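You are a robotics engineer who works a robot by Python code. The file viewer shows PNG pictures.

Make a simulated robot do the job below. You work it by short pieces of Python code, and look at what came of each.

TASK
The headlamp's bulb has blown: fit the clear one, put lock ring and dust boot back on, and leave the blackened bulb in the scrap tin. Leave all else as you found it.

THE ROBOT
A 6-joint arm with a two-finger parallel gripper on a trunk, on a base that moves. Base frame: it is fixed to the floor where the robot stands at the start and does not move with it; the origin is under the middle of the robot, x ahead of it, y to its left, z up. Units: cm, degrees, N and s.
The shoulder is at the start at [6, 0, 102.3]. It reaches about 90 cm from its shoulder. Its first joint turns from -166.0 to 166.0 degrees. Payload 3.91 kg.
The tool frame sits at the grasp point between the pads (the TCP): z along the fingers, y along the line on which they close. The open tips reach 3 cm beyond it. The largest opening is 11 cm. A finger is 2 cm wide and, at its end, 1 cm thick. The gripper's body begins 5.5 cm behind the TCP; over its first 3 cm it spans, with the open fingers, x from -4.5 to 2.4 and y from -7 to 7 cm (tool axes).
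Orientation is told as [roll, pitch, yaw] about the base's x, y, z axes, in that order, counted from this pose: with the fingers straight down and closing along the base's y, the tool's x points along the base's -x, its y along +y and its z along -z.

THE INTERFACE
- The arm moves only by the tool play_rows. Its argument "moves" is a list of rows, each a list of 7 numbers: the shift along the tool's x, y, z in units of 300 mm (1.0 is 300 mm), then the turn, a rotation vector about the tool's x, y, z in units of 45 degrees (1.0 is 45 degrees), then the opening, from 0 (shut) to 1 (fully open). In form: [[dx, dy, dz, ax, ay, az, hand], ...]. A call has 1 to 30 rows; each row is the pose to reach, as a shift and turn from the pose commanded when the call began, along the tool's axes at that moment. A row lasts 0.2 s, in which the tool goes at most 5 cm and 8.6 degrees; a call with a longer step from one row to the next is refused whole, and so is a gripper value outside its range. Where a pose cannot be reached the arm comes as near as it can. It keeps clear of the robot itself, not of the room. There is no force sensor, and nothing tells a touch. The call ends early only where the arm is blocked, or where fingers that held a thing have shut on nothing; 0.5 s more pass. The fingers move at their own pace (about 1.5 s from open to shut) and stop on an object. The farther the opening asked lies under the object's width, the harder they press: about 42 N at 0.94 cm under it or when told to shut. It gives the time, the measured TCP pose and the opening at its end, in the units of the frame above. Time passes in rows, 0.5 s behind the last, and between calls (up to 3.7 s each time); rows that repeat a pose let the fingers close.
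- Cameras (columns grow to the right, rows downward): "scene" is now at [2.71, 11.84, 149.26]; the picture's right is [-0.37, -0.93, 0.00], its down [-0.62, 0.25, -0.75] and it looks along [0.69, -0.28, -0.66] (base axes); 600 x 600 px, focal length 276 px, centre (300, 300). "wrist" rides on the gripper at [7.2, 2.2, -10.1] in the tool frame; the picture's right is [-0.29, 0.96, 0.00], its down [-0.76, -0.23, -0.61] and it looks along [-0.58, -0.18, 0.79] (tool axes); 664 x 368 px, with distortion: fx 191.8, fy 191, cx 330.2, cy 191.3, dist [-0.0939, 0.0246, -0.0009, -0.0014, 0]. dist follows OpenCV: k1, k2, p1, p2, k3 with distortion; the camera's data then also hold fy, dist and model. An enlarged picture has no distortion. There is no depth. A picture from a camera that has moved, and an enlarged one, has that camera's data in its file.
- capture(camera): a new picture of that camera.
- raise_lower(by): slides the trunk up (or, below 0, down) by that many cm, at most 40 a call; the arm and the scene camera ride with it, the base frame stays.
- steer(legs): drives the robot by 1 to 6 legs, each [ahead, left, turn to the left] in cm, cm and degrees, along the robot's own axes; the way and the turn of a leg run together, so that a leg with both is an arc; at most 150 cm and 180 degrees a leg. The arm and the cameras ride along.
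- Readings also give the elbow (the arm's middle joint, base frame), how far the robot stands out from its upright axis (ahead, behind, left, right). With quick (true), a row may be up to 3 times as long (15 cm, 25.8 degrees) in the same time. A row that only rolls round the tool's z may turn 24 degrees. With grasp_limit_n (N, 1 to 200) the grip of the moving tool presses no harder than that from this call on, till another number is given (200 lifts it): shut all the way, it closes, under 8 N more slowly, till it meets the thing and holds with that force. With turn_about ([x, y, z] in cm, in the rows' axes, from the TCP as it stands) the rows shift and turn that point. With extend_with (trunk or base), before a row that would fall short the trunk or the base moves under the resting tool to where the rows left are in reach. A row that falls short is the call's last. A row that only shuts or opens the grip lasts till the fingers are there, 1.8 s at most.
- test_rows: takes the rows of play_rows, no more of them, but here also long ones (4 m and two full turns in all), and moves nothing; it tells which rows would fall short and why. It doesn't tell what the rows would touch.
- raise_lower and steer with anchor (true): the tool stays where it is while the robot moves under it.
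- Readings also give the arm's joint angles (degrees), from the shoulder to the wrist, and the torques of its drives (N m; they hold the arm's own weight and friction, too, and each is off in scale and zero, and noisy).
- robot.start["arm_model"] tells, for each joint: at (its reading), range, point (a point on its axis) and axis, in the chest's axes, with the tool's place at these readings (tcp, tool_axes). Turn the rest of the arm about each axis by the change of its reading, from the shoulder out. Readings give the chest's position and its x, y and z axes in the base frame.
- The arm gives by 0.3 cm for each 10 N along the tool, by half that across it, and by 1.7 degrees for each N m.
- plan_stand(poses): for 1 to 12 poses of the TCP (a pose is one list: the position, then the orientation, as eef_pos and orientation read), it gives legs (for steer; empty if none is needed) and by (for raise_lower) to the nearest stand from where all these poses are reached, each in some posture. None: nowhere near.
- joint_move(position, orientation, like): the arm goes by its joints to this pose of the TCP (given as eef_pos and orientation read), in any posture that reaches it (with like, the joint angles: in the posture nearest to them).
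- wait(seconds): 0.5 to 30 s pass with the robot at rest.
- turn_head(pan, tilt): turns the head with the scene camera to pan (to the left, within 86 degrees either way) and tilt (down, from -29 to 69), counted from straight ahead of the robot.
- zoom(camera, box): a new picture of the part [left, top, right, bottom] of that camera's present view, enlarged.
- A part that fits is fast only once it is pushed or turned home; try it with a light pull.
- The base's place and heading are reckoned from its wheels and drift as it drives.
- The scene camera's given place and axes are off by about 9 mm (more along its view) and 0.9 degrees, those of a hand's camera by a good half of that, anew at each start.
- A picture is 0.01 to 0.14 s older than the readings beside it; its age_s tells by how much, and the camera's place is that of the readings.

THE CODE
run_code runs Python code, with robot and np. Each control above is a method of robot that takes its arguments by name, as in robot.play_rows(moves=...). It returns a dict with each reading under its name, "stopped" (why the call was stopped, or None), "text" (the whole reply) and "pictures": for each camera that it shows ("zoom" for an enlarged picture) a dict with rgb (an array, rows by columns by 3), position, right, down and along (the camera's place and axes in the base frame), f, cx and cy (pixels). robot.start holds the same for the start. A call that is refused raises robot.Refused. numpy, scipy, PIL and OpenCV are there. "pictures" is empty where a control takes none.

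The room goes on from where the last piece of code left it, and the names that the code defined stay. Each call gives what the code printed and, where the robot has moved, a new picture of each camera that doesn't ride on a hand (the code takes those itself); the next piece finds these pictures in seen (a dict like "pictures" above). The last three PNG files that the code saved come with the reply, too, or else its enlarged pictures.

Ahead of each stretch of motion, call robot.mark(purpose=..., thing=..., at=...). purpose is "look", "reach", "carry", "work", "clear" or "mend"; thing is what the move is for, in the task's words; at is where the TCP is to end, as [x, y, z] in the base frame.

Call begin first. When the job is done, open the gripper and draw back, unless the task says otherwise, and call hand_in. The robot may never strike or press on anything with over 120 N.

Request:
begin()

```text
The code runs in /workdir/runs/start0.
time: 0.0
eef_pos: [39.52, -5.11, 115.65]
orientation: [0.0, 0.0, 0.0]
grip_width: 11.04
joint angles: [8.8, 5.0, 0.0, 84.3, 0.0, 90.7, -8.8]
joint torques: [0.7, -6.12, -0.57, -6.15, -0.07, 0.01, -0.07]
elbow: [6.25, -0.1, 138.76]
trunk travel left (down, up): [-46.3, 12.7]
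robot x, y, heading: [-0.06, 0.15, -0.2]
stands out: [44.0, 29.6, 29.6, 29.6]
chest position: [0.02, 0.06, 102.38]
chest axes: [[1.0, 0.0, -0.0002], [0.0, 1.0, -0.0004], [0.0002, 0.0004, 1.0]]
head pan, tilt: [-21.9, 41.6]
at 0 s; pictures: scene
```

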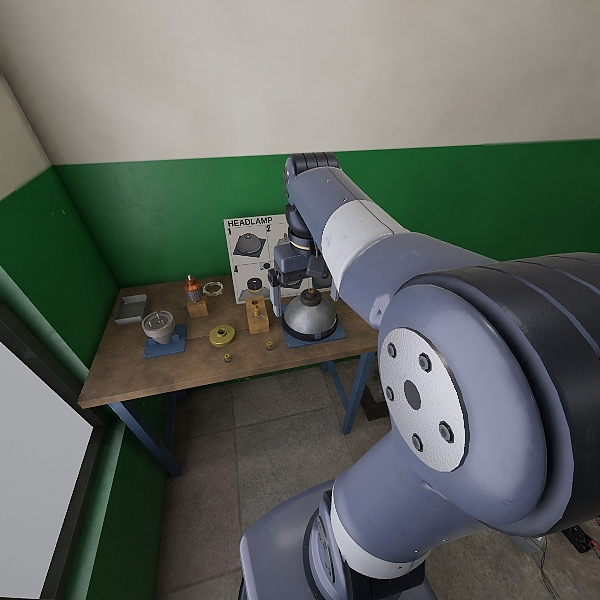

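```python
from PIL import Image
print(robot.start['arm_model'])
print({k:v for k,v in robot.start['pictures']['scene'].items() if k!='rgb'})
r=robot.zoom(camera='scene',box=[100,200,360,400])
r=robot.zoom(camera='scene',box=[215,205,315,305])
r=robot.zoom(camera='scene',box=[260,260,360,360])
print(r['text'])
```

```text
{'at': [8.82, 5.02, 0.0, 84.31, -0.01, 90.67, -8.83], 'range': [[-164.0, 164.0], [-84.0, 118.0], [0.0, 0.0], [2.0, 152.0], [-164.0, 164.0], [-115.0, 115.0], [-172.0, 172.0]], 'point': [[5.98, -0.03, -16.55], [5.98, -0.04, 0.02], [6.92, -0.19, 10.9], [6.16, -0.08, 36.54], [16.82, -1.73, 33.67], [39.4, -5.24, 33.94], [39.4, -5.24, 26.94]], 'axis': [[0.0002, 0.0004, -1.0], [0.1534, 0.9882, 0.0004], [0.0, 0.0, 0.0], [0.1534, 0.9882, 0.0004], [0.9881, -0.1534, 0.0118], [0.1534, 0.9882, 0.0002], [0.0001, 0.0001, -1.0]], 'slides': [False, False, False, False, False, False, False], 'tcp': [39.4, -5.24, 13.44], 'tool_axes': [[-1.0, 0.0, -0.0001], [0.0, 1.0, 0.0001], [0.0001, 0.0001, -1.0]]}
{'position': array([  2.71,  11.84, 149.26]), 'right': array([-3.737e-01, -9.276e-01,  4.000e-04]), 'down': array([-0.6159,  0.2478, -0.7478]), 'along': array([ 0.6936, -0.2797, -0.6639]), 'f': 276.3, 'cx': 300.0, 'cy': 300.0, 'age_s': 0.024}
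6.00 times; it has an f, cx and cy of its own
at 0 s; pictures: 002_zoom.png, 003_zoom.png, 004_zoom.png
```

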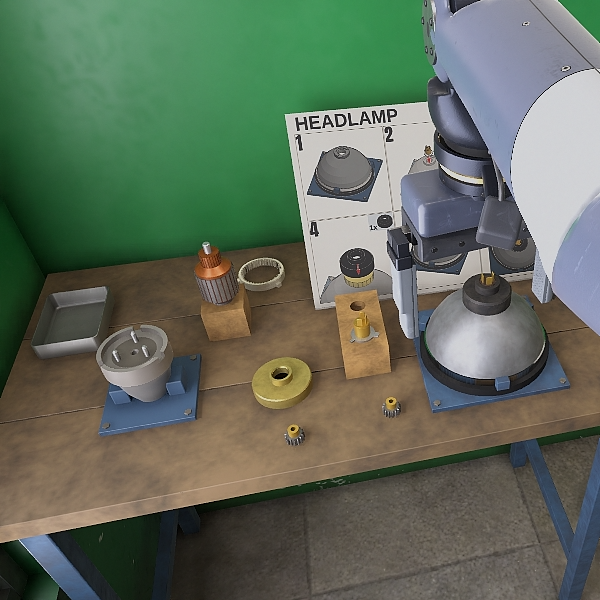

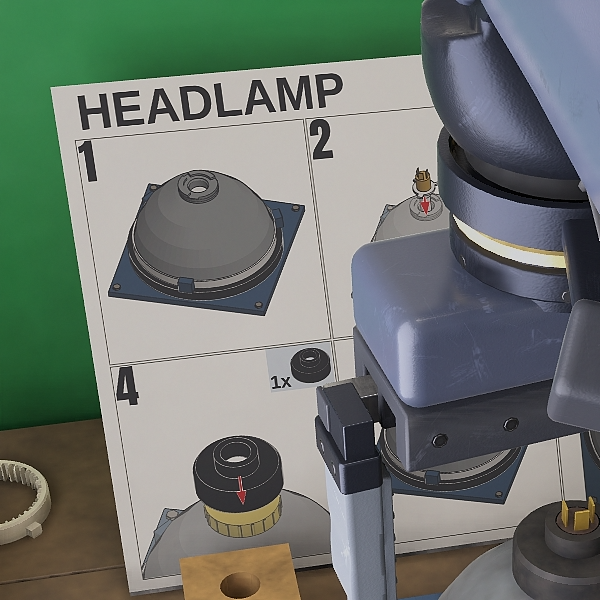

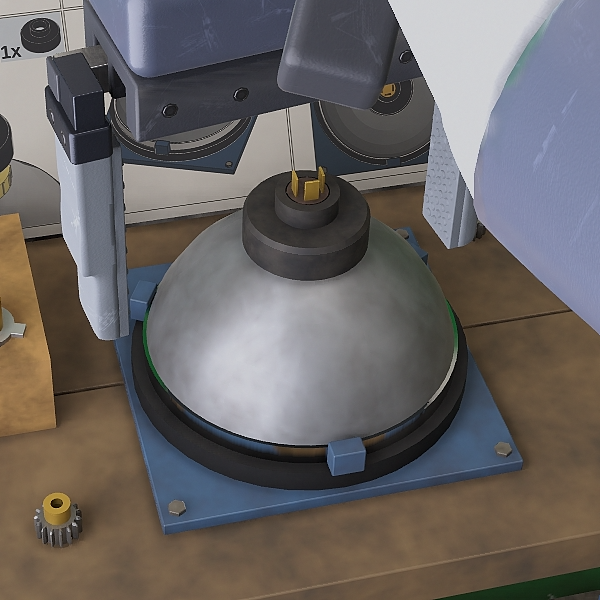

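```python
r=robot.zoom(camera='scene',box=[215,280,295,360])
z1=r['pictures']['zoom']
Image.fromarray(z1['rgb']).save('a.png')
r=robot.zoom(camera='scene',box=[105,265,225,385])
Image.fromarray(r['pictures']['zoom']['rgb']).save('b.png')
r=robot.capture(camera='wrist')
w0=r['pictures']['wrist']
print({k:v for k,v in w0.items() if k!='rgb'})
Image.fromarray(w0['rgb']).resize((1328,736),Image.LANCZOS).save('c.png')
```

```text
{'position': array([ 32.32,  -2.81, 125.84]), 'right': array([ 0.2894,  0.9572, -0.001 ]), 'down': array([ 0.76  , -0.2291,  0.6082]), 'along': array([ 0.5819, -0.1767, -0.7938]), 'f': 191.8, 'cx': 330.2, 'cy': 191.3, 'fy': 191.0, 'dist': array([-0.0939,  0.0246, -0.0009, -0.0014,  0.    ]), 'model': 'radial', 'age_s': 0.04}
at 0 s; pictures: a.png, b.png, c.png
```

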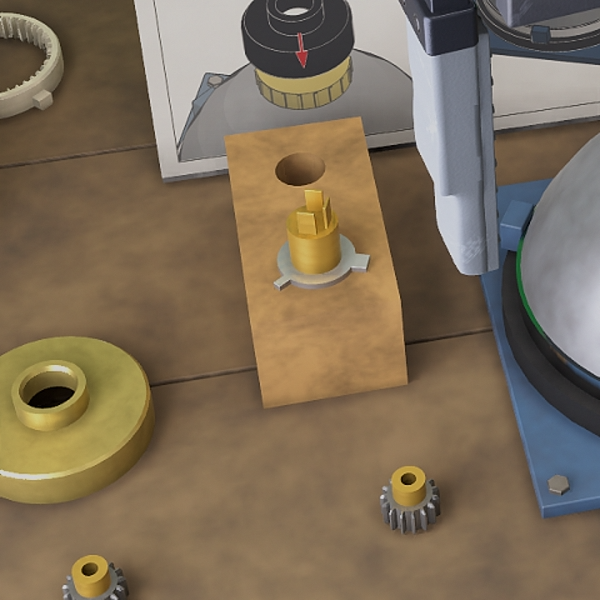

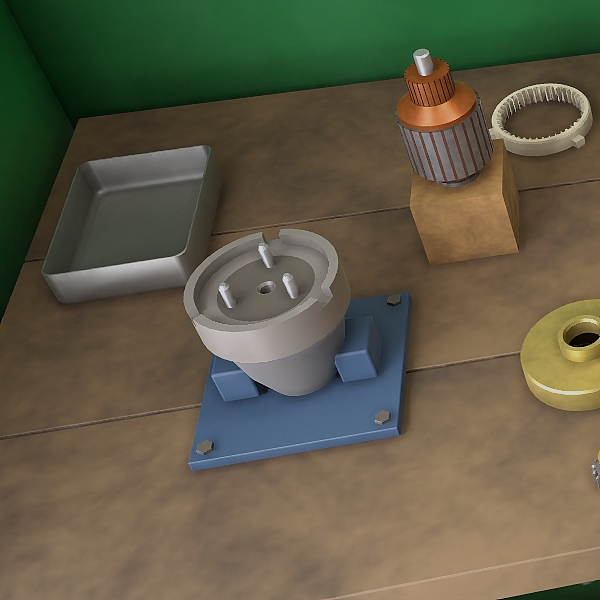

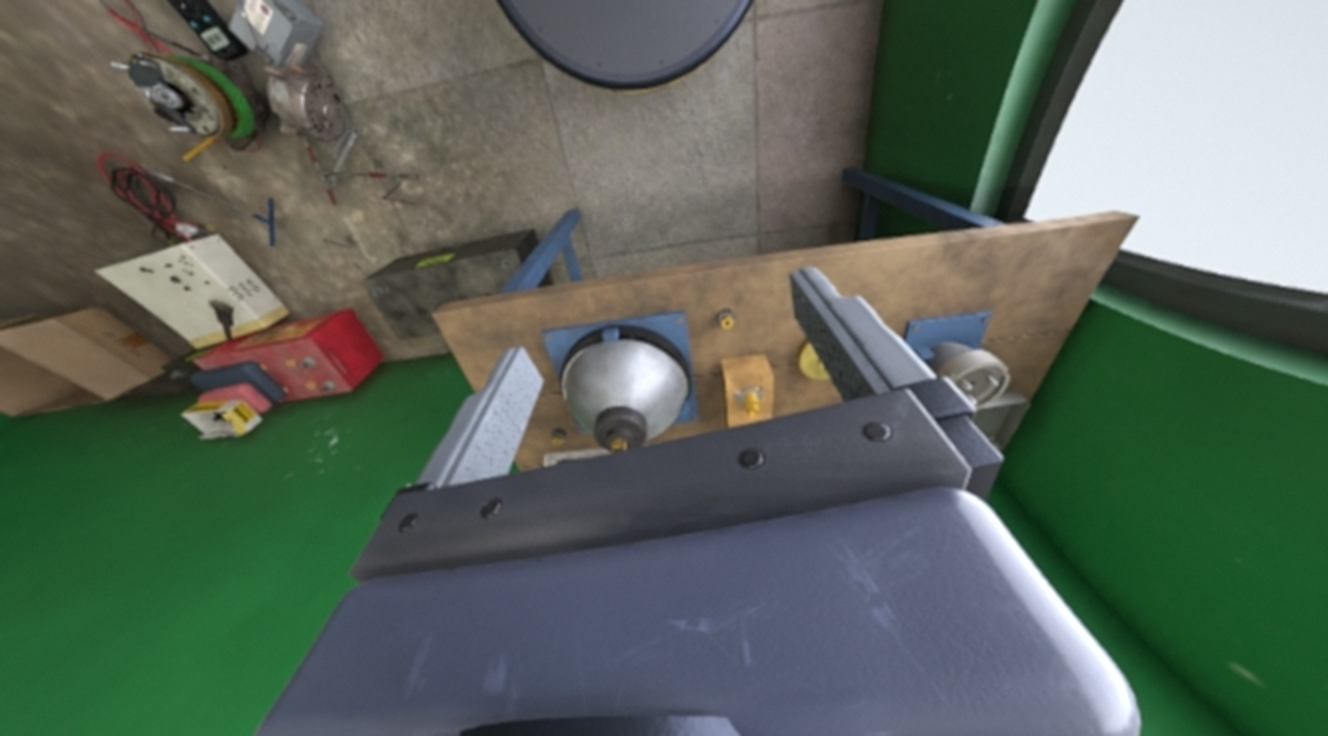

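```python
import cv2
from scipy.spatial.transform import Rotation as Rot
def ray(p,u,v):
    if 'dist' in p and p.get('dist') is not None:
        K=np.array([[p['f'],0,p['cx']],[0,p.get('fy',p['f']),p['cy']],[0,0,1]])
        x,y=cv2.undistortPointsIter(np.array([[[u,v]]],float),K,np.array(p['dist']),None,None,(3,100,1e-9))[0,0]
    else:
        x=(u-p['cx'])/p['f']; y=(v-p['cy'])/p.get('fy',p['f'])
    d=x*np.array(p['right'])+y*np.array(p['down'])+np.array(p['along'])
    return np.array(p['position']),d/np.linalg.norm(d)
def atz(p,u,v,z):
    o,d=ray(p,u,v); return o+d*(z-o[2])/d[2]
def proj(p,X):
    X=np.atleast_2d(np.array(X,float))-p['position']
    c=np.stack([X@p['right'],X@p['down'],X@p['along']],1)
    if 'dist' in p and p.get('dist') is not None:
        K=np.array([[p['f'],0,p['cx']],[0,p.get('fy',p['f']),p['cy']],[0,0,1]])
        return cv2.projectPoints(c,np.zeros(3),np.zeros(3),K,np.array(p['dist']))[0][:,0]
    return np.stack([p['cx']+p['f']*c[:,0]/c[:,2],p['cy']+p.get('fy',p['f'])*c[:,1]/c[:,2]],1)
def tri(obs):
    A=np.zeros((3,3));b=np.zeros(3);rs=[]
    for p,u,v in obs:
        o,d=ray(p,u,v);M=np.eye(3)-np.outer(d,d);A+=M;b+=M@o;rs.append((o,M))
    X=np.linalg.solve(A,b)
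    return X,[round(float(np.linalg.norm(M@(X-o))),2) for o,M in rs]
def Z(cam,box,name=None):
    p=robot.zoom(camera=cam,box=[int(b) for b in box])['pictures']['zoom']
    if name: Image.fromarray(p['rgb']).save(name)
    return p
def info(p): return {k:v for k,v in p.items() if k!='rgb'}
np.set_printoptions(precision=2,suppress=True)
s0=robot.start['pictures']['scene']
wz0=Z('wrist',[260,140,400,230],'a.png'); print(info(wz0),wz0['rgb'].shape)
sz0=Z('scene',[235,260,355,380],'b.png')
```

```text
{'position': array([ 32.32,  -2.81, 125.84]), 'right': array([ 0.29,  0.96, -0.  ]), 'down': array([ 0.76, -0.23,  0.61]), 'along': array([ 0.58, -0.18, -0.79]), 'f': 771.0, 'cx': 332.1, 'cy': 211.1, 'age_s': 0.04} (370, 664, 3)
at 0 s; pictures: a.png, b.png
```

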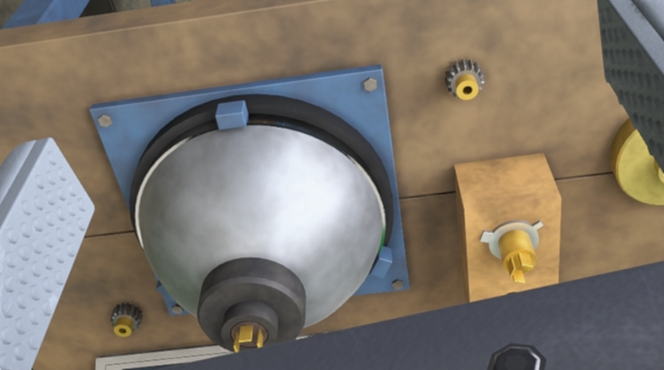

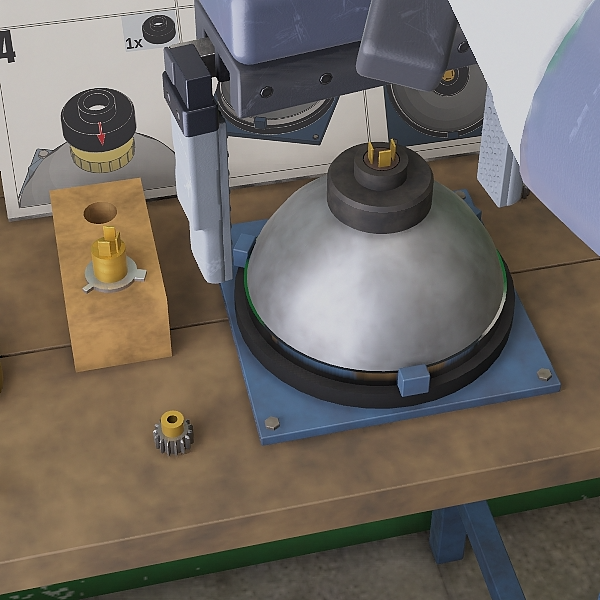

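```python
pts={'boltL':((272,423),(370,85)),'boltR':((545,374),(105,121)),'gear':((172,419),(467,90)),'bulbtop':((110,240),(520,266)),'old':((382,153),(248,338)),'blockFLb':((76,372),(544,153)),'blockFRb':((172,357),(455,165))}
for k,(a,b) in pts.items(): print(k,tri([(sz0,*a),(wz0,*b)]))
```

```text
boltL (array([58.59, -7.44, 76.74]), [0.54, 0.54])
boltR (array([ 54.21, -25.4 ,  79.29]), [0.59, 0.59])
gear (array([60.36, -1.02, 77.93]), [0.49, 0.49])
bulbtop (array([72.12, -0.44, 84.  ]), [0.33, 0.33])
old (array([ 66.85, -18.61,  90.54]), [0.46, 0.46])
blockFLb (array([69.13,  3.67, 75.26]), [0.41, 0.41])
blockFRb (array([68.68, -3.22, 74.52]), [0.38, 0.38])
at 0 s; pictures: none, as the robot has not moved
```

```python
for k,(u,v) in {'FL':(78,402),'Fmid':(250,370),'FR':(376,347),'BL':(120,290),'B':(228,275),'tinFL':(115,325),'tinFR':(140,322),'tinBR':(148,302),'tinc':(132,311),'gearbox':(165,342),'yel':(222,337),'gear1':(228,359),'gear2':(269,347),'ring':(213,290),'cardL':(236,304),'armature':(199,314)}.items():
    print(k,atz(s0,u,v,76))
for k,(u,v) in {'FR':(216,156),'FL':(569,108),'gear3':(279,218),'cardR':(272,227)}.items(): print(k,atz(w0,u,v,76))
for k,(a,b) in pts.items(): print(k,atz(sz0,*a,76),atz(wz0,*b,76))
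print(tri([(s0,78,402),(w0,569,108)]))
print(robot.plan_stand(poses=[[67,-18.6,88,0,0,0],[67,-18.6,102,0,0,0],[72,0,82,0,0,0],[87,35,83,0,0,0],[87,35,100,0,0,0]]))
```

```text
FL [62.43 55.24 76.  ]
Fmid [54.66  7.63 76.  ]
FR [ 47.73 -33.79  76.  ]
BL [113.03  48.13  76.  ]
B [106.73   4.42  76.  ]
tinFL [91.61 48.26 76.  ]
tinFR [89.87 39.9  76.  ]
tinBR [100.61  37.27  76.  ]
tinc [97.34 42.9  76.  ]
gearbox [76.42 31.73 76.  ]
yel [71.41 13.31 76.  ]
gear1 [61.36 13.17 76.  ]
gear2 [61.12 -0.52 76.  ]
ring [98.58 12.23 76.  ]
cardL [86.44  5.19 76.  ]
armature [86.1  19.35 76.  ]
FR [ 46.52 -42.37  76.  ]
FL [60.6  54.46 76.  ]
gear3 [ 75.36 -35.66  76.  ]
cardR [ 79.11 -40.54  76.  ]
boltL [59.52 -7.22 76.  ] [58.64 -7.95 76.  ]
boltR [ 56.49 -26.45  76.  ] [ 55.83 -27.71  76.  ]
gear [62.38 -1.05 76.  ] [61.07 -1.31 76.  ]
bulbtop [81.13 -1.85 76.  ] [79.23 -0.14 76.  ]
old [ 82.93 -25.62  76.  ] [ 80.85 -25.72  76.  ]
blockFLb [68.92  3.94 76.  ] [68.17  3.34 76.  ]
blockFRb [67.76 -2.71 76.  ] [67.29 -3.44 76.  ]
(array([60.84, 54.22, 76.88]), [0.71, 0.71])
{'stopped': None, 'text': 'legs: [[30.0, 22.5, 0.0]]\nby: 0.0', 'legs': [[30.0, 22.5, 0.0]], 'by': 0.0, 'pictures': {}}
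at 0 s; pictures: scene
```

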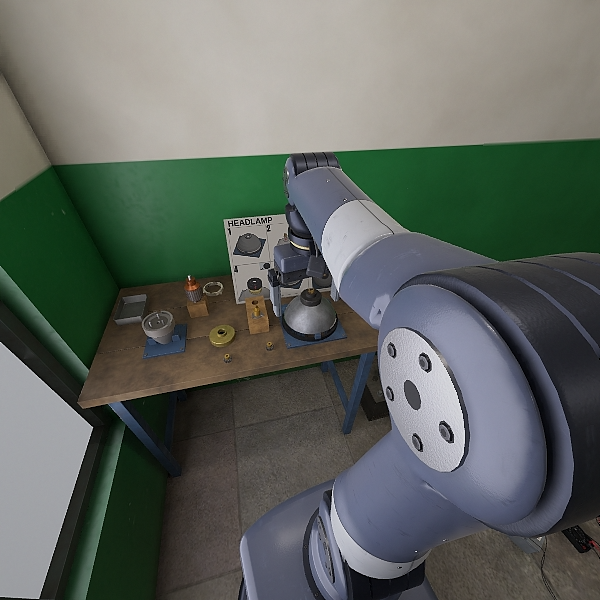

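```python
for k,(u,v) in {'legR':(287,105),'legL':(425,88),'wall1':(441,0),'wall2':(429,118),'box':(267,115),'clut':(209,90),'motor':(176,60),'basefront':(315,44)}.items(): print(k,atz(w0,u,v,0))
print(atz(s0,175,474,0),atz(s0,347,433,0))
p=Z('wrist',[200,0,500,166],'a.png')
```

```text
legR [ 51.59 -36.89   0.  ]
legL [65.59 46.97  0.  ]
wall1 [26.56 55.98  0.  ]
wall2 [85.03 49.1   0.  ]
box [ 53.33 -51.78   0.  ]
clut [ 28.24 -79.05   0.  ]
motor [  8.61 -87.52   0.  ]
basefront [26.62 -9.63  0.  ]
[65.15 50.77  0.  ] [ 51.34 -34.55   0.  ]
at 0 s; pictures: a.png
```

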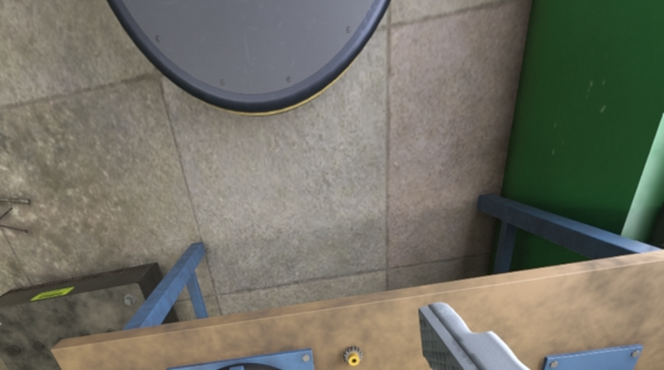

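```python
th=np.radians(-33); d=np.array([23.5,9.0])
c,s=np.cos(-th/2),np.sin(-th/2)
v=np.array([[c,-s],[s,c]])@d/np.sinc(th/2/np.pi)
print(v)
robot.mark(purpose='reach',thing='dust boot',at=[54,-17,115.6])
r=robot.steer(legs=[[float(v[0]),float(v[1]),-33]])
print(r['text']); last=r
```

```text
[20.25 15.52]
time: 2.0
eef_pos: [53.99, -17.17, 115.76]
orientation: [0.0, 0.0, -33.3]
grip_width: 11.04
joint angles: [8.8, 5.0, 0.0, 84.2, 0.0, 90.7, -8.8]
joint torques: [0.55, -5.59, -0.46, -6.29, -0.06, -0.05, -0.06]
elbow: [29.3, 5.11, 138.98]
trunk travel left (down, up): [-46.3, 12.7]
robot x, y, heading: [23.97, 8.64, -33.3]
stands out: [43.9, 29.6, 29.6, 29.6]
chest position: [23.79, 8.65, 102.19]
chest axes: [[0.8359, -0.5488, 0.0001], [0.5488, 0.8359, -0.0002], [0.0, 0.0002, 1.0]]
head pan, tilt: [-21.9, 41.6]
at 2 s; pictures: scene
```

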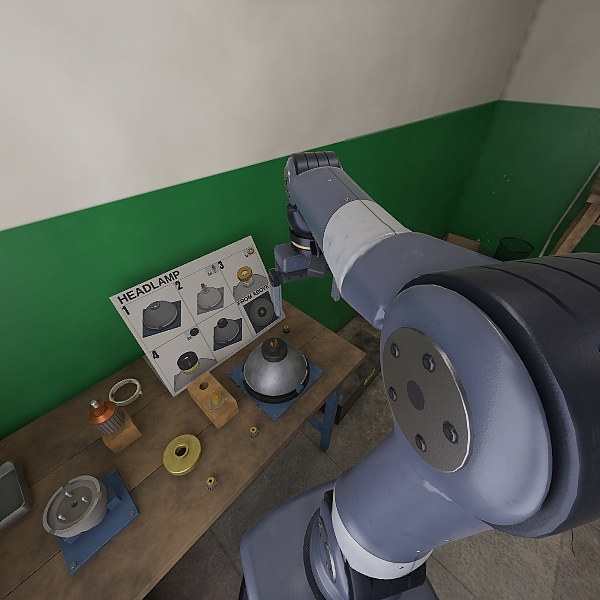

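```python
s1=seen['scene']
p=Z('scene',[105,225,295,415],'a.png')
p=Z('scene',[185,235,275,325]);Image.fromarray(p['rgb']).resize((1200,1200),Image.LANCZOS).save('b.png')
p=Z('scene',[200,275,290,365]);Image.fromarray(p['rgb']).resize((1200,1200),Image.LANCZOS).save('c.png')
```

```text
at 2 s; pictures: a.png, b.png, c.png
```

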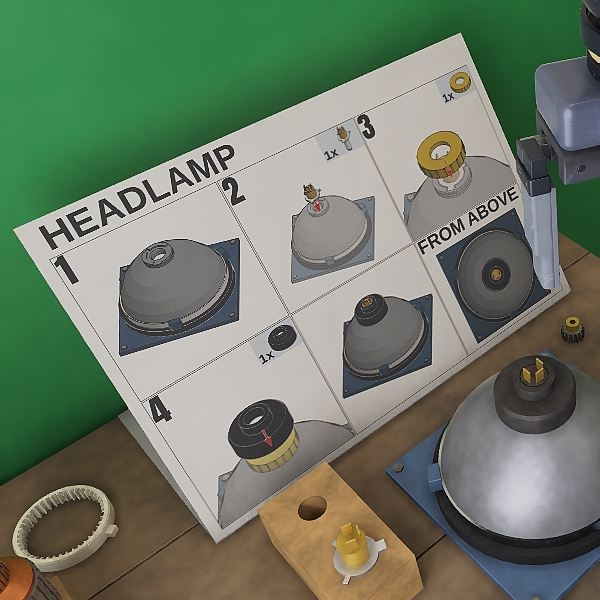

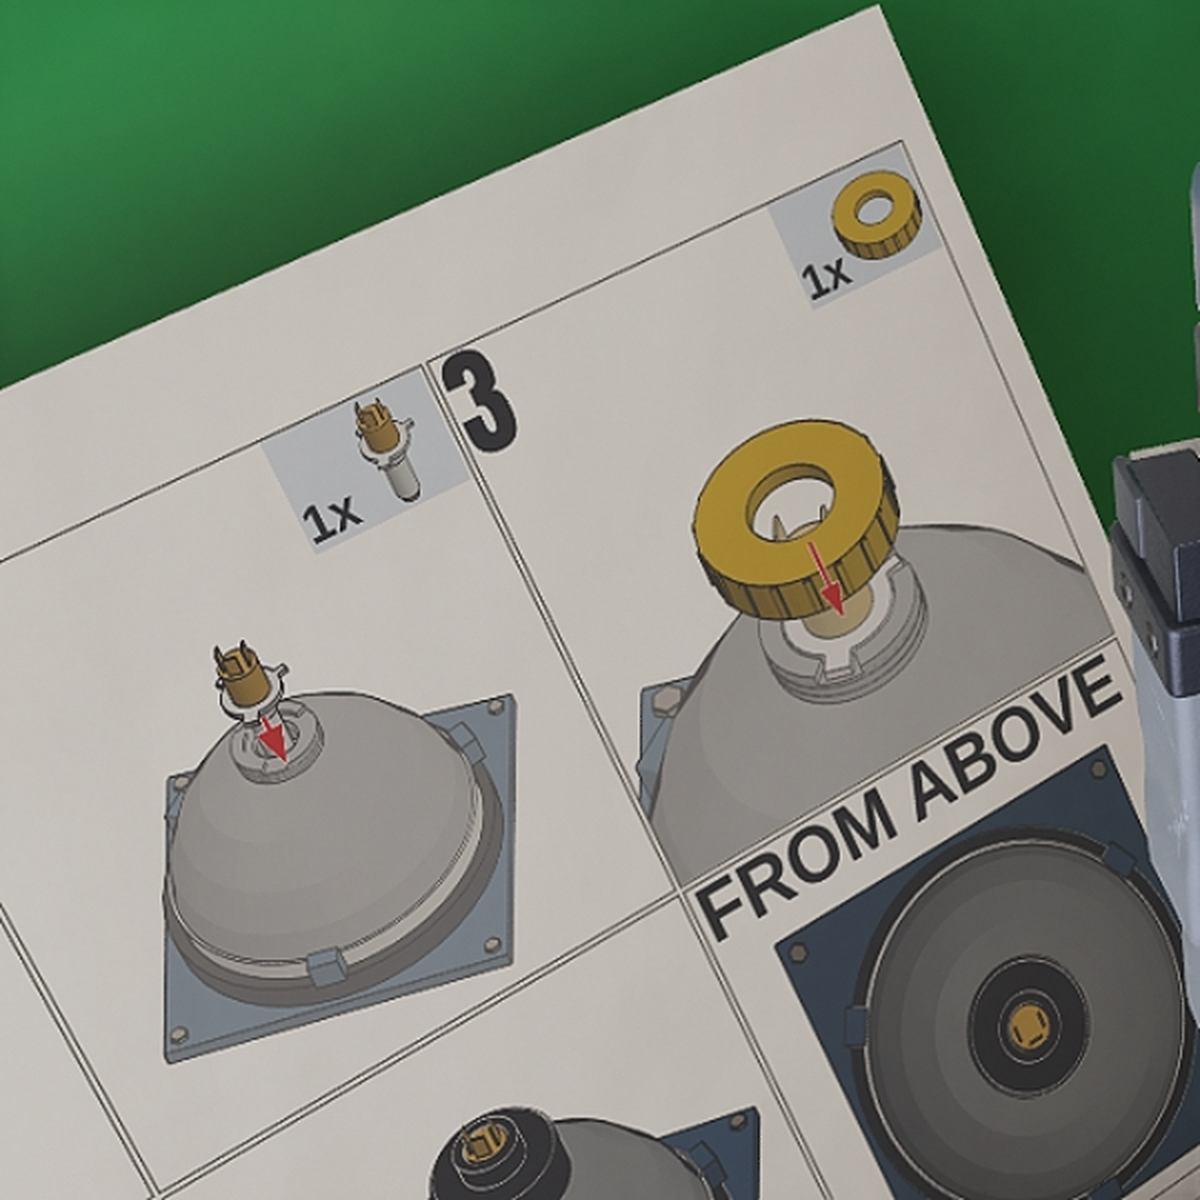

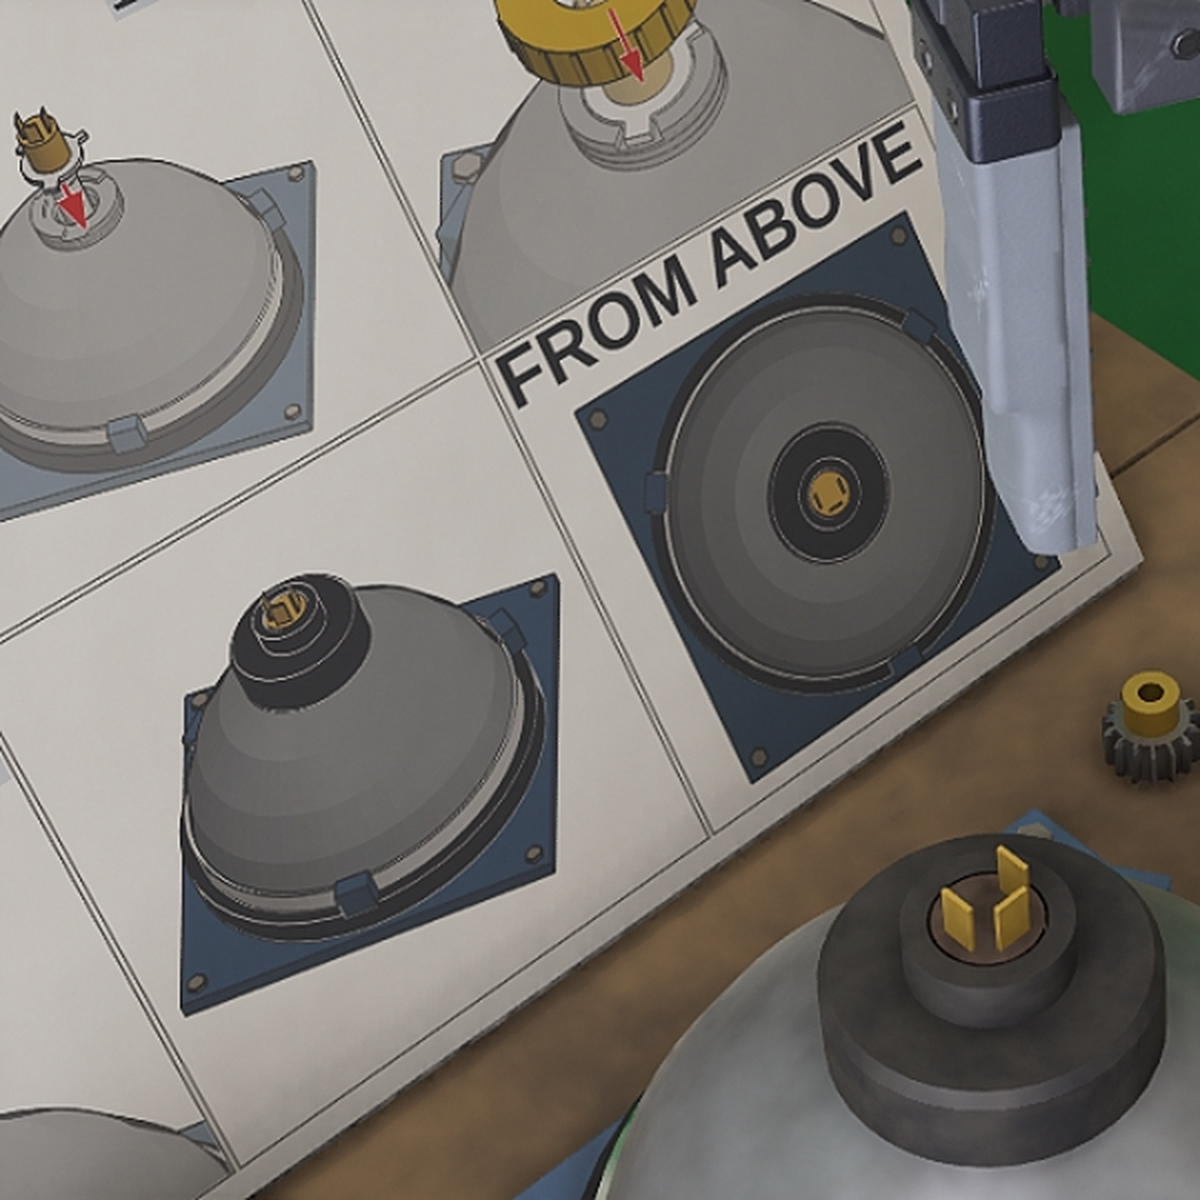

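```python
sz1=Z('scene',[225,320,325,420]);Image.fromarray(sz1['rgb']).resize((1200,1200),Image.LANCZOS).save('a.png')
sz1b=Z('scene',[165,350,265,450]);Image.fromarray(sz1b['rgb']).resize((1200,1200),Image.LANCZOS).save('b.png')
r=robot.capture(camera='wrist'); w1=r['pictures']['wrist']; print(r.keys()); print(r['text'])
Image.fromarray(w1['rgb']).resize((1328,736),Image.LANCZOS).save('c.png')
print(last.keys()); print(info(sz1))
```

```text
dict_keys(['stopped', 'text', 'taken', 'pictures'])
taken
dict_keys(['stopped', 'text', 'time', 'eef_pos', 'orientation', 'grip_width', 'joint angles', 'joint torques', 'elbow', 'trunk travel left (down, up)', 'robot x, y, heading', 'stands out', 'chest position', 'chest axes', 'head pan, tilt', 'pictures'])
{'position': array([ 32.61,  17.14, 149.26]), 'right': array([-0.82, -0.57,  0.  ]), 'down': array([-0.38,  0.55, -0.75]), 'along': array([ 0.43, -0.61, -0.66]), 'f': 1657.6, 'cx': 450.0, 'cy': -120.0, 'age_s': 0.045}
at 2 s; pictures: a.png, b.png, c.png
```

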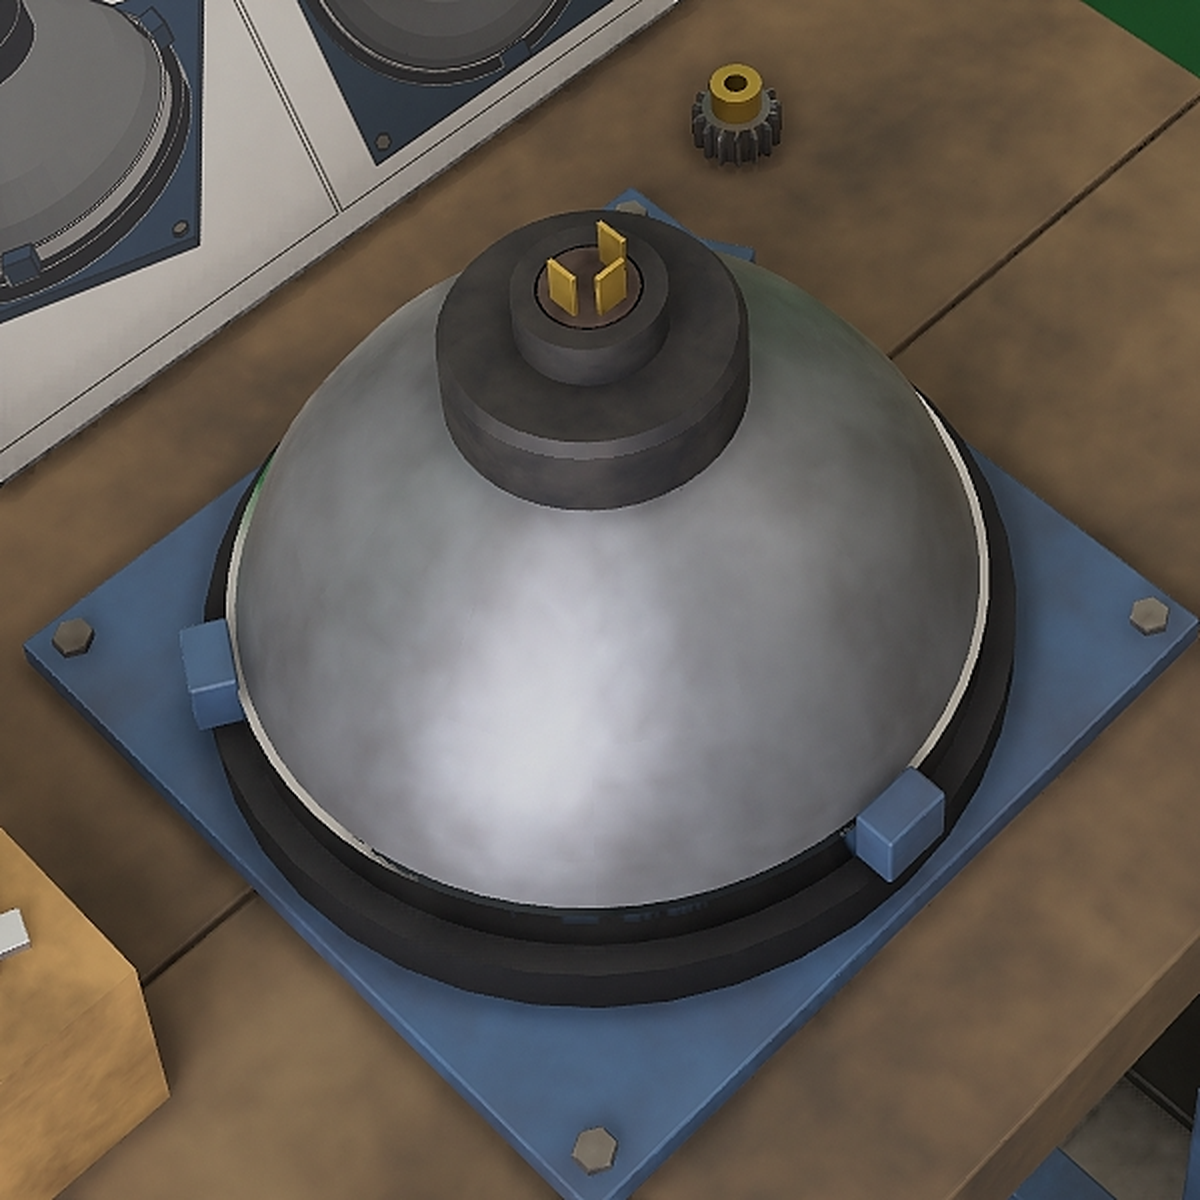

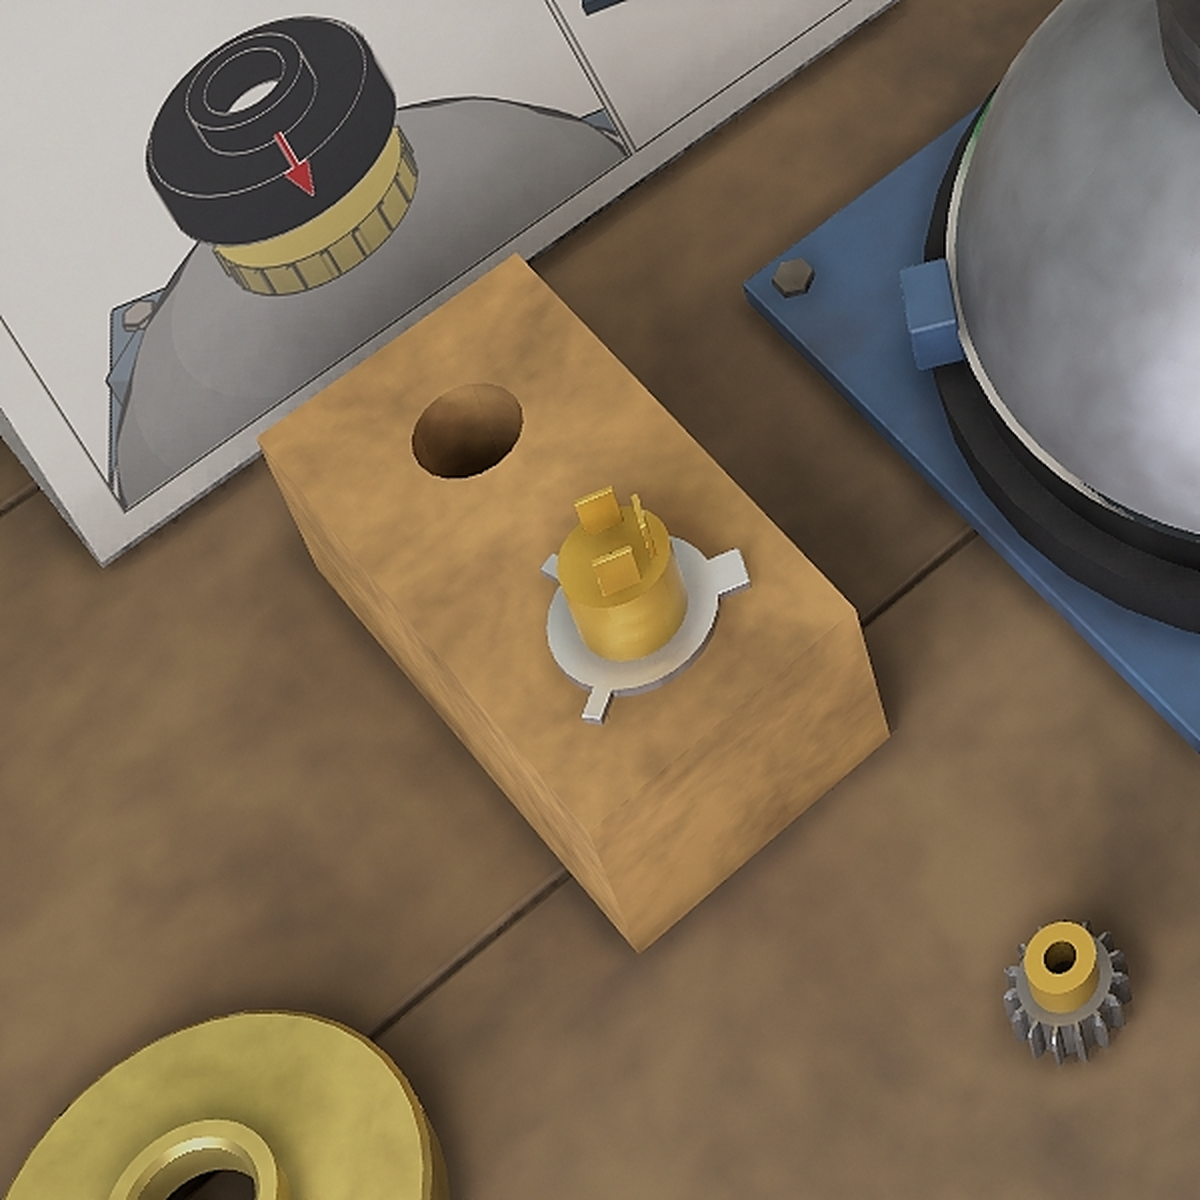

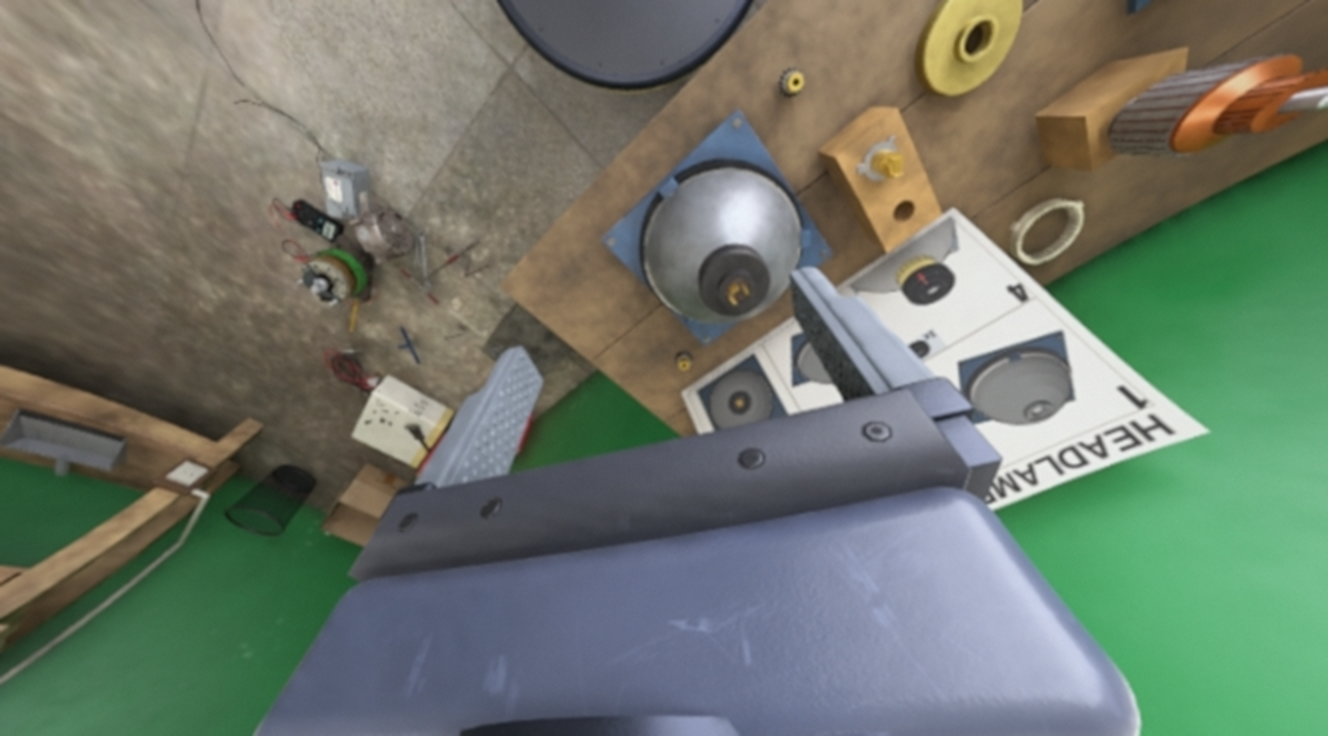

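```python
R0=np.diag([-1.,1,-1])
def Rori(o): return Rot.from_euler('xyz',o,degrees=True).as_matrix()@R0
def ori(R): return Rot.from_matrix(R@R0.T).as_euler('xyz',degrees=True)
def show(p,name,k=2):
    a=p['rgb'] if isinstance(p,dict) else p
    Image.fromarray(a).resize((int(a.shape[1]*k),int(a.shape[0]*k)),Image.LANCZOS).save(name)
def cap(cam): return robot.capture(camera=cam)['pictures'][cam]
def ZA(cam,X,w=None,name=None,k=2):
    p=cap(cam);u,v=proj(p,X)[0];H,W=p['rgb'].shape[:2]
    w=w or W/6; h=w*H/W
    l=min(max(u-w/2,0),W-w);t=min(max(v-h/2,0),H-h)
    z=Z(cam,[round(l),round(t),round(l+w),round(t+h)])
    z['eef']=np.array(last['eef_pos']);z['ori']=np.array(last['orientation'])
    if name: show(z,name,k)
    return z
wz1=ZA('wrist',[67,-18.6,82],230,'a.png')
wz1b=ZA('wrist',[72,0,80],190,'b.png')
wz1c=ZA('wrist',[67,-18.6,89],111,'c.png')
print(repr(wz1['right'].tolist()),wz1['position'].tolist())
```

```text
[0.7683, 0.6401, -0.0013] [49.24, -11.3, 125.78]
at 2 s; pictures: a.png, b.png, c.png
```

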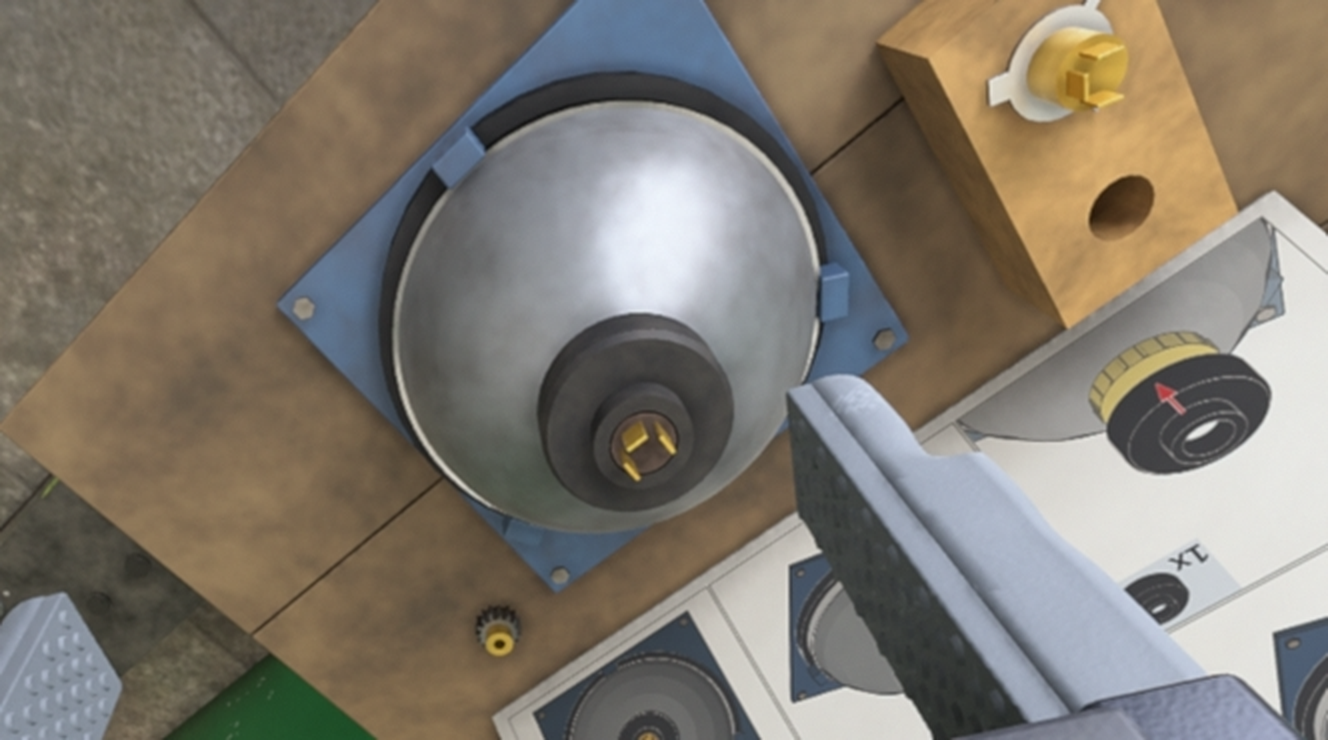

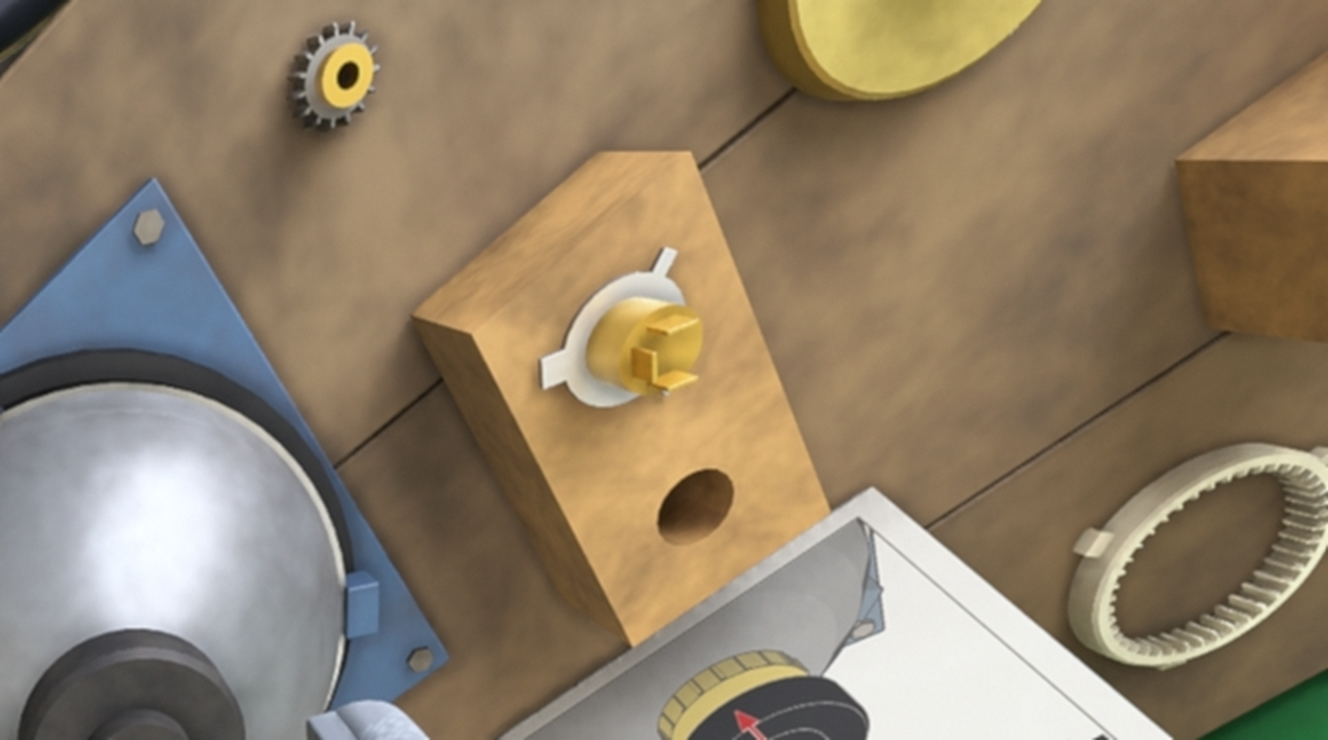

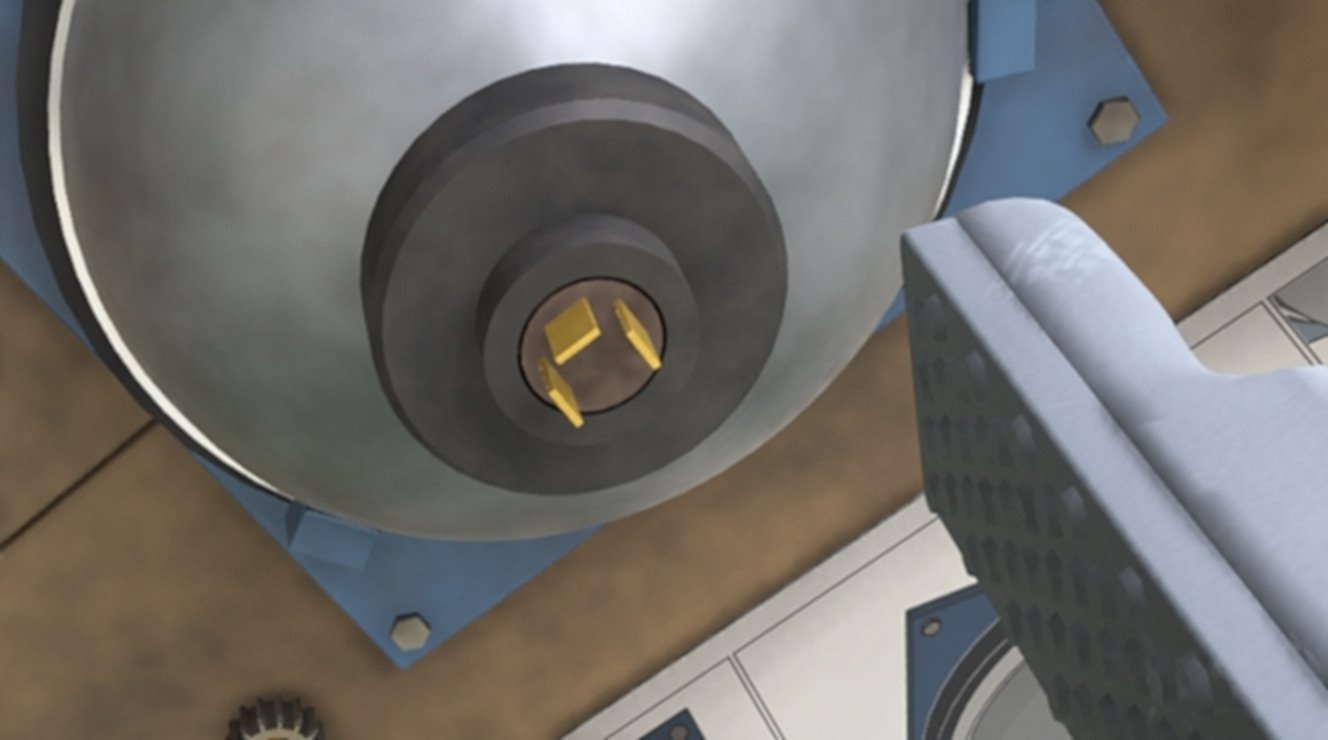

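```python
def O(p,u,v,k=2): return (p,u/k,v/k)
obs={
'boltFL':[O(sz1,595,1148),O(wz1b,149,227),O(sz0,272,423,1),O(wz0,370,85,1)],
'boltFR':[O(sz1,1149,613),O(wz1,303,309),O(sz0,545,374,1),O(wz0,105,121,1)],
'boltBL':[O(sz1,73,634),O(wz1c,1115,121),O(wz0,398,285,1)],
'boltBR':[O(sz1,631,213),O(wz1c,410,633),O(wz0,177,310,1)],
'old':[O(sz1,589,286),O(wz1c,592,345),O(sz0,381,160,1)],
'gear3':[O(sz1,735,82),O(wz1,499,643),O(wz0,123,331,1)],
'gear2':[O(sz1b,1060,957),O(wz1b,348,75),O(sz0,172,419,1),O(wz0,467,90,1)],
'hole2':[O(sz1b,468,431),O(wz1b,696,507),O(sz0,100,213,1)],
'newtop':[O(sz1b,614,556),O(wz1b,661,348)],
'blkFRb':[O(sz1b,889,735),O(wz1b,413,316),O(sz0,172,357,1),O(wz0,455,165,1)],
'blkFLb':[O(sz1b,639,953),O(wz1b,599,152),O(sz0,76,372,1),O(wz0,544,153,1)],
}
for k,o in obs.items(): print(k,tri(o[:2]),tri(o))
X=tri(obs['old'])[0]
o,d=ray(sz1,437/2,350/2);o,d2=ray(sz1,749/2,350/2);print('boot dia',np.linalg.norm(d-d2)*np.linalg.norm(X-[0,0,1.5]-o))
o,d=ray(sz1,511/2,290/2);o,d2=ray(sz1,668/2,290/2);print('neck dia',np.linalg.norm(d-d2)*np.linalg.norm(X-o))
o,d=ray(sz1,536/2,286/2);o,d2=ray(sz1,642/2,286/2);print('cap dia',np.linalg.norm(d-d2)*np.linalg.norm(X-o))
print('card TL',tri([(s1,109,297),(w1,605,216),(s0,223,219)]),'card TR',atz(s1,251,235.5,104))
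```

```text
boltFL (array([57.03, -7.26, 78.39]), [0.53, 0.53]) (array([57.08, -7.14, 78.82]), [0.37, 0.7, 0.71, 0.52])
boltFR (array([ 54.22, -25.88,  78.67]), [0.58, 0.58]) (array([ 54.14, -25.49,  79.32]), [0.48, 0.7, 0.69, 0.5])
boltBL (array([ 76.19, -10.13,  77.75]), [0.5, 0.5]) (array([ 75.96, -10.14,  78.32]), [0.48, 0.57, 0.27])
boltBR (array([ 73.69, -29.41,  77.1 ]), [0.47, 0.47]) (array([ 72.91, -28.72,  78.77]), [0.53, 0.53, 0.3])
old (array([ 65.24, -18.26,  90.93]), [0.39, 0.39]) (array([ 64.94, -17.71,  91.72]), [0.26, 0.65, 0.5])
gear3 (array([ 73.64, -34.4 ,  78.15]), [0.52, 0.52]) (array([ 72.58, -33.27,  80.28]), [0.58, 0.56, 0.27])
gear2 (array([58.69, -1.01, 79.56]), [0.52, 0.52]) (array([58.76, -0.94, 79.95]), [0.35, 0.71, 0.69, 0.49])
hole2 (array([76.32, -1.21, 82.5 ]), [0.46, 0.46]) (array([76.2 , -0.99, 82.98]), [0.3, 0.69, 0.51])
newtop (array([69.71, -0.27, 85.25]), [0.47, 0.47]) (array([69.71, -0.27, 85.25]), [0.47, 0.47])
blkFRb (array([66.16, -3.08, 77.07]), [0.47, 0.47]) (array([66.2 , -2.99, 77.41]), [0.3, 0.66, 0.63, 0.43])
blkFLb (array([67.04,  3.52, 77.14]), [0.53, 0.53]) (array([67.09,  3.57, 77.49]), [0.34, 0.73, 0.66, 0.41])
boot dia 6.958568956242195
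neck dia 3.4599929583369096
cap dia 2.33674826887284
card TL (array([ 99.8 ,   2.23, 104.85]), [0.41, 0.49, 0.37]) card TR [ 93.73 -42.14 104.  ]
at 2 s; pictures: none, as the robot has not moved
```

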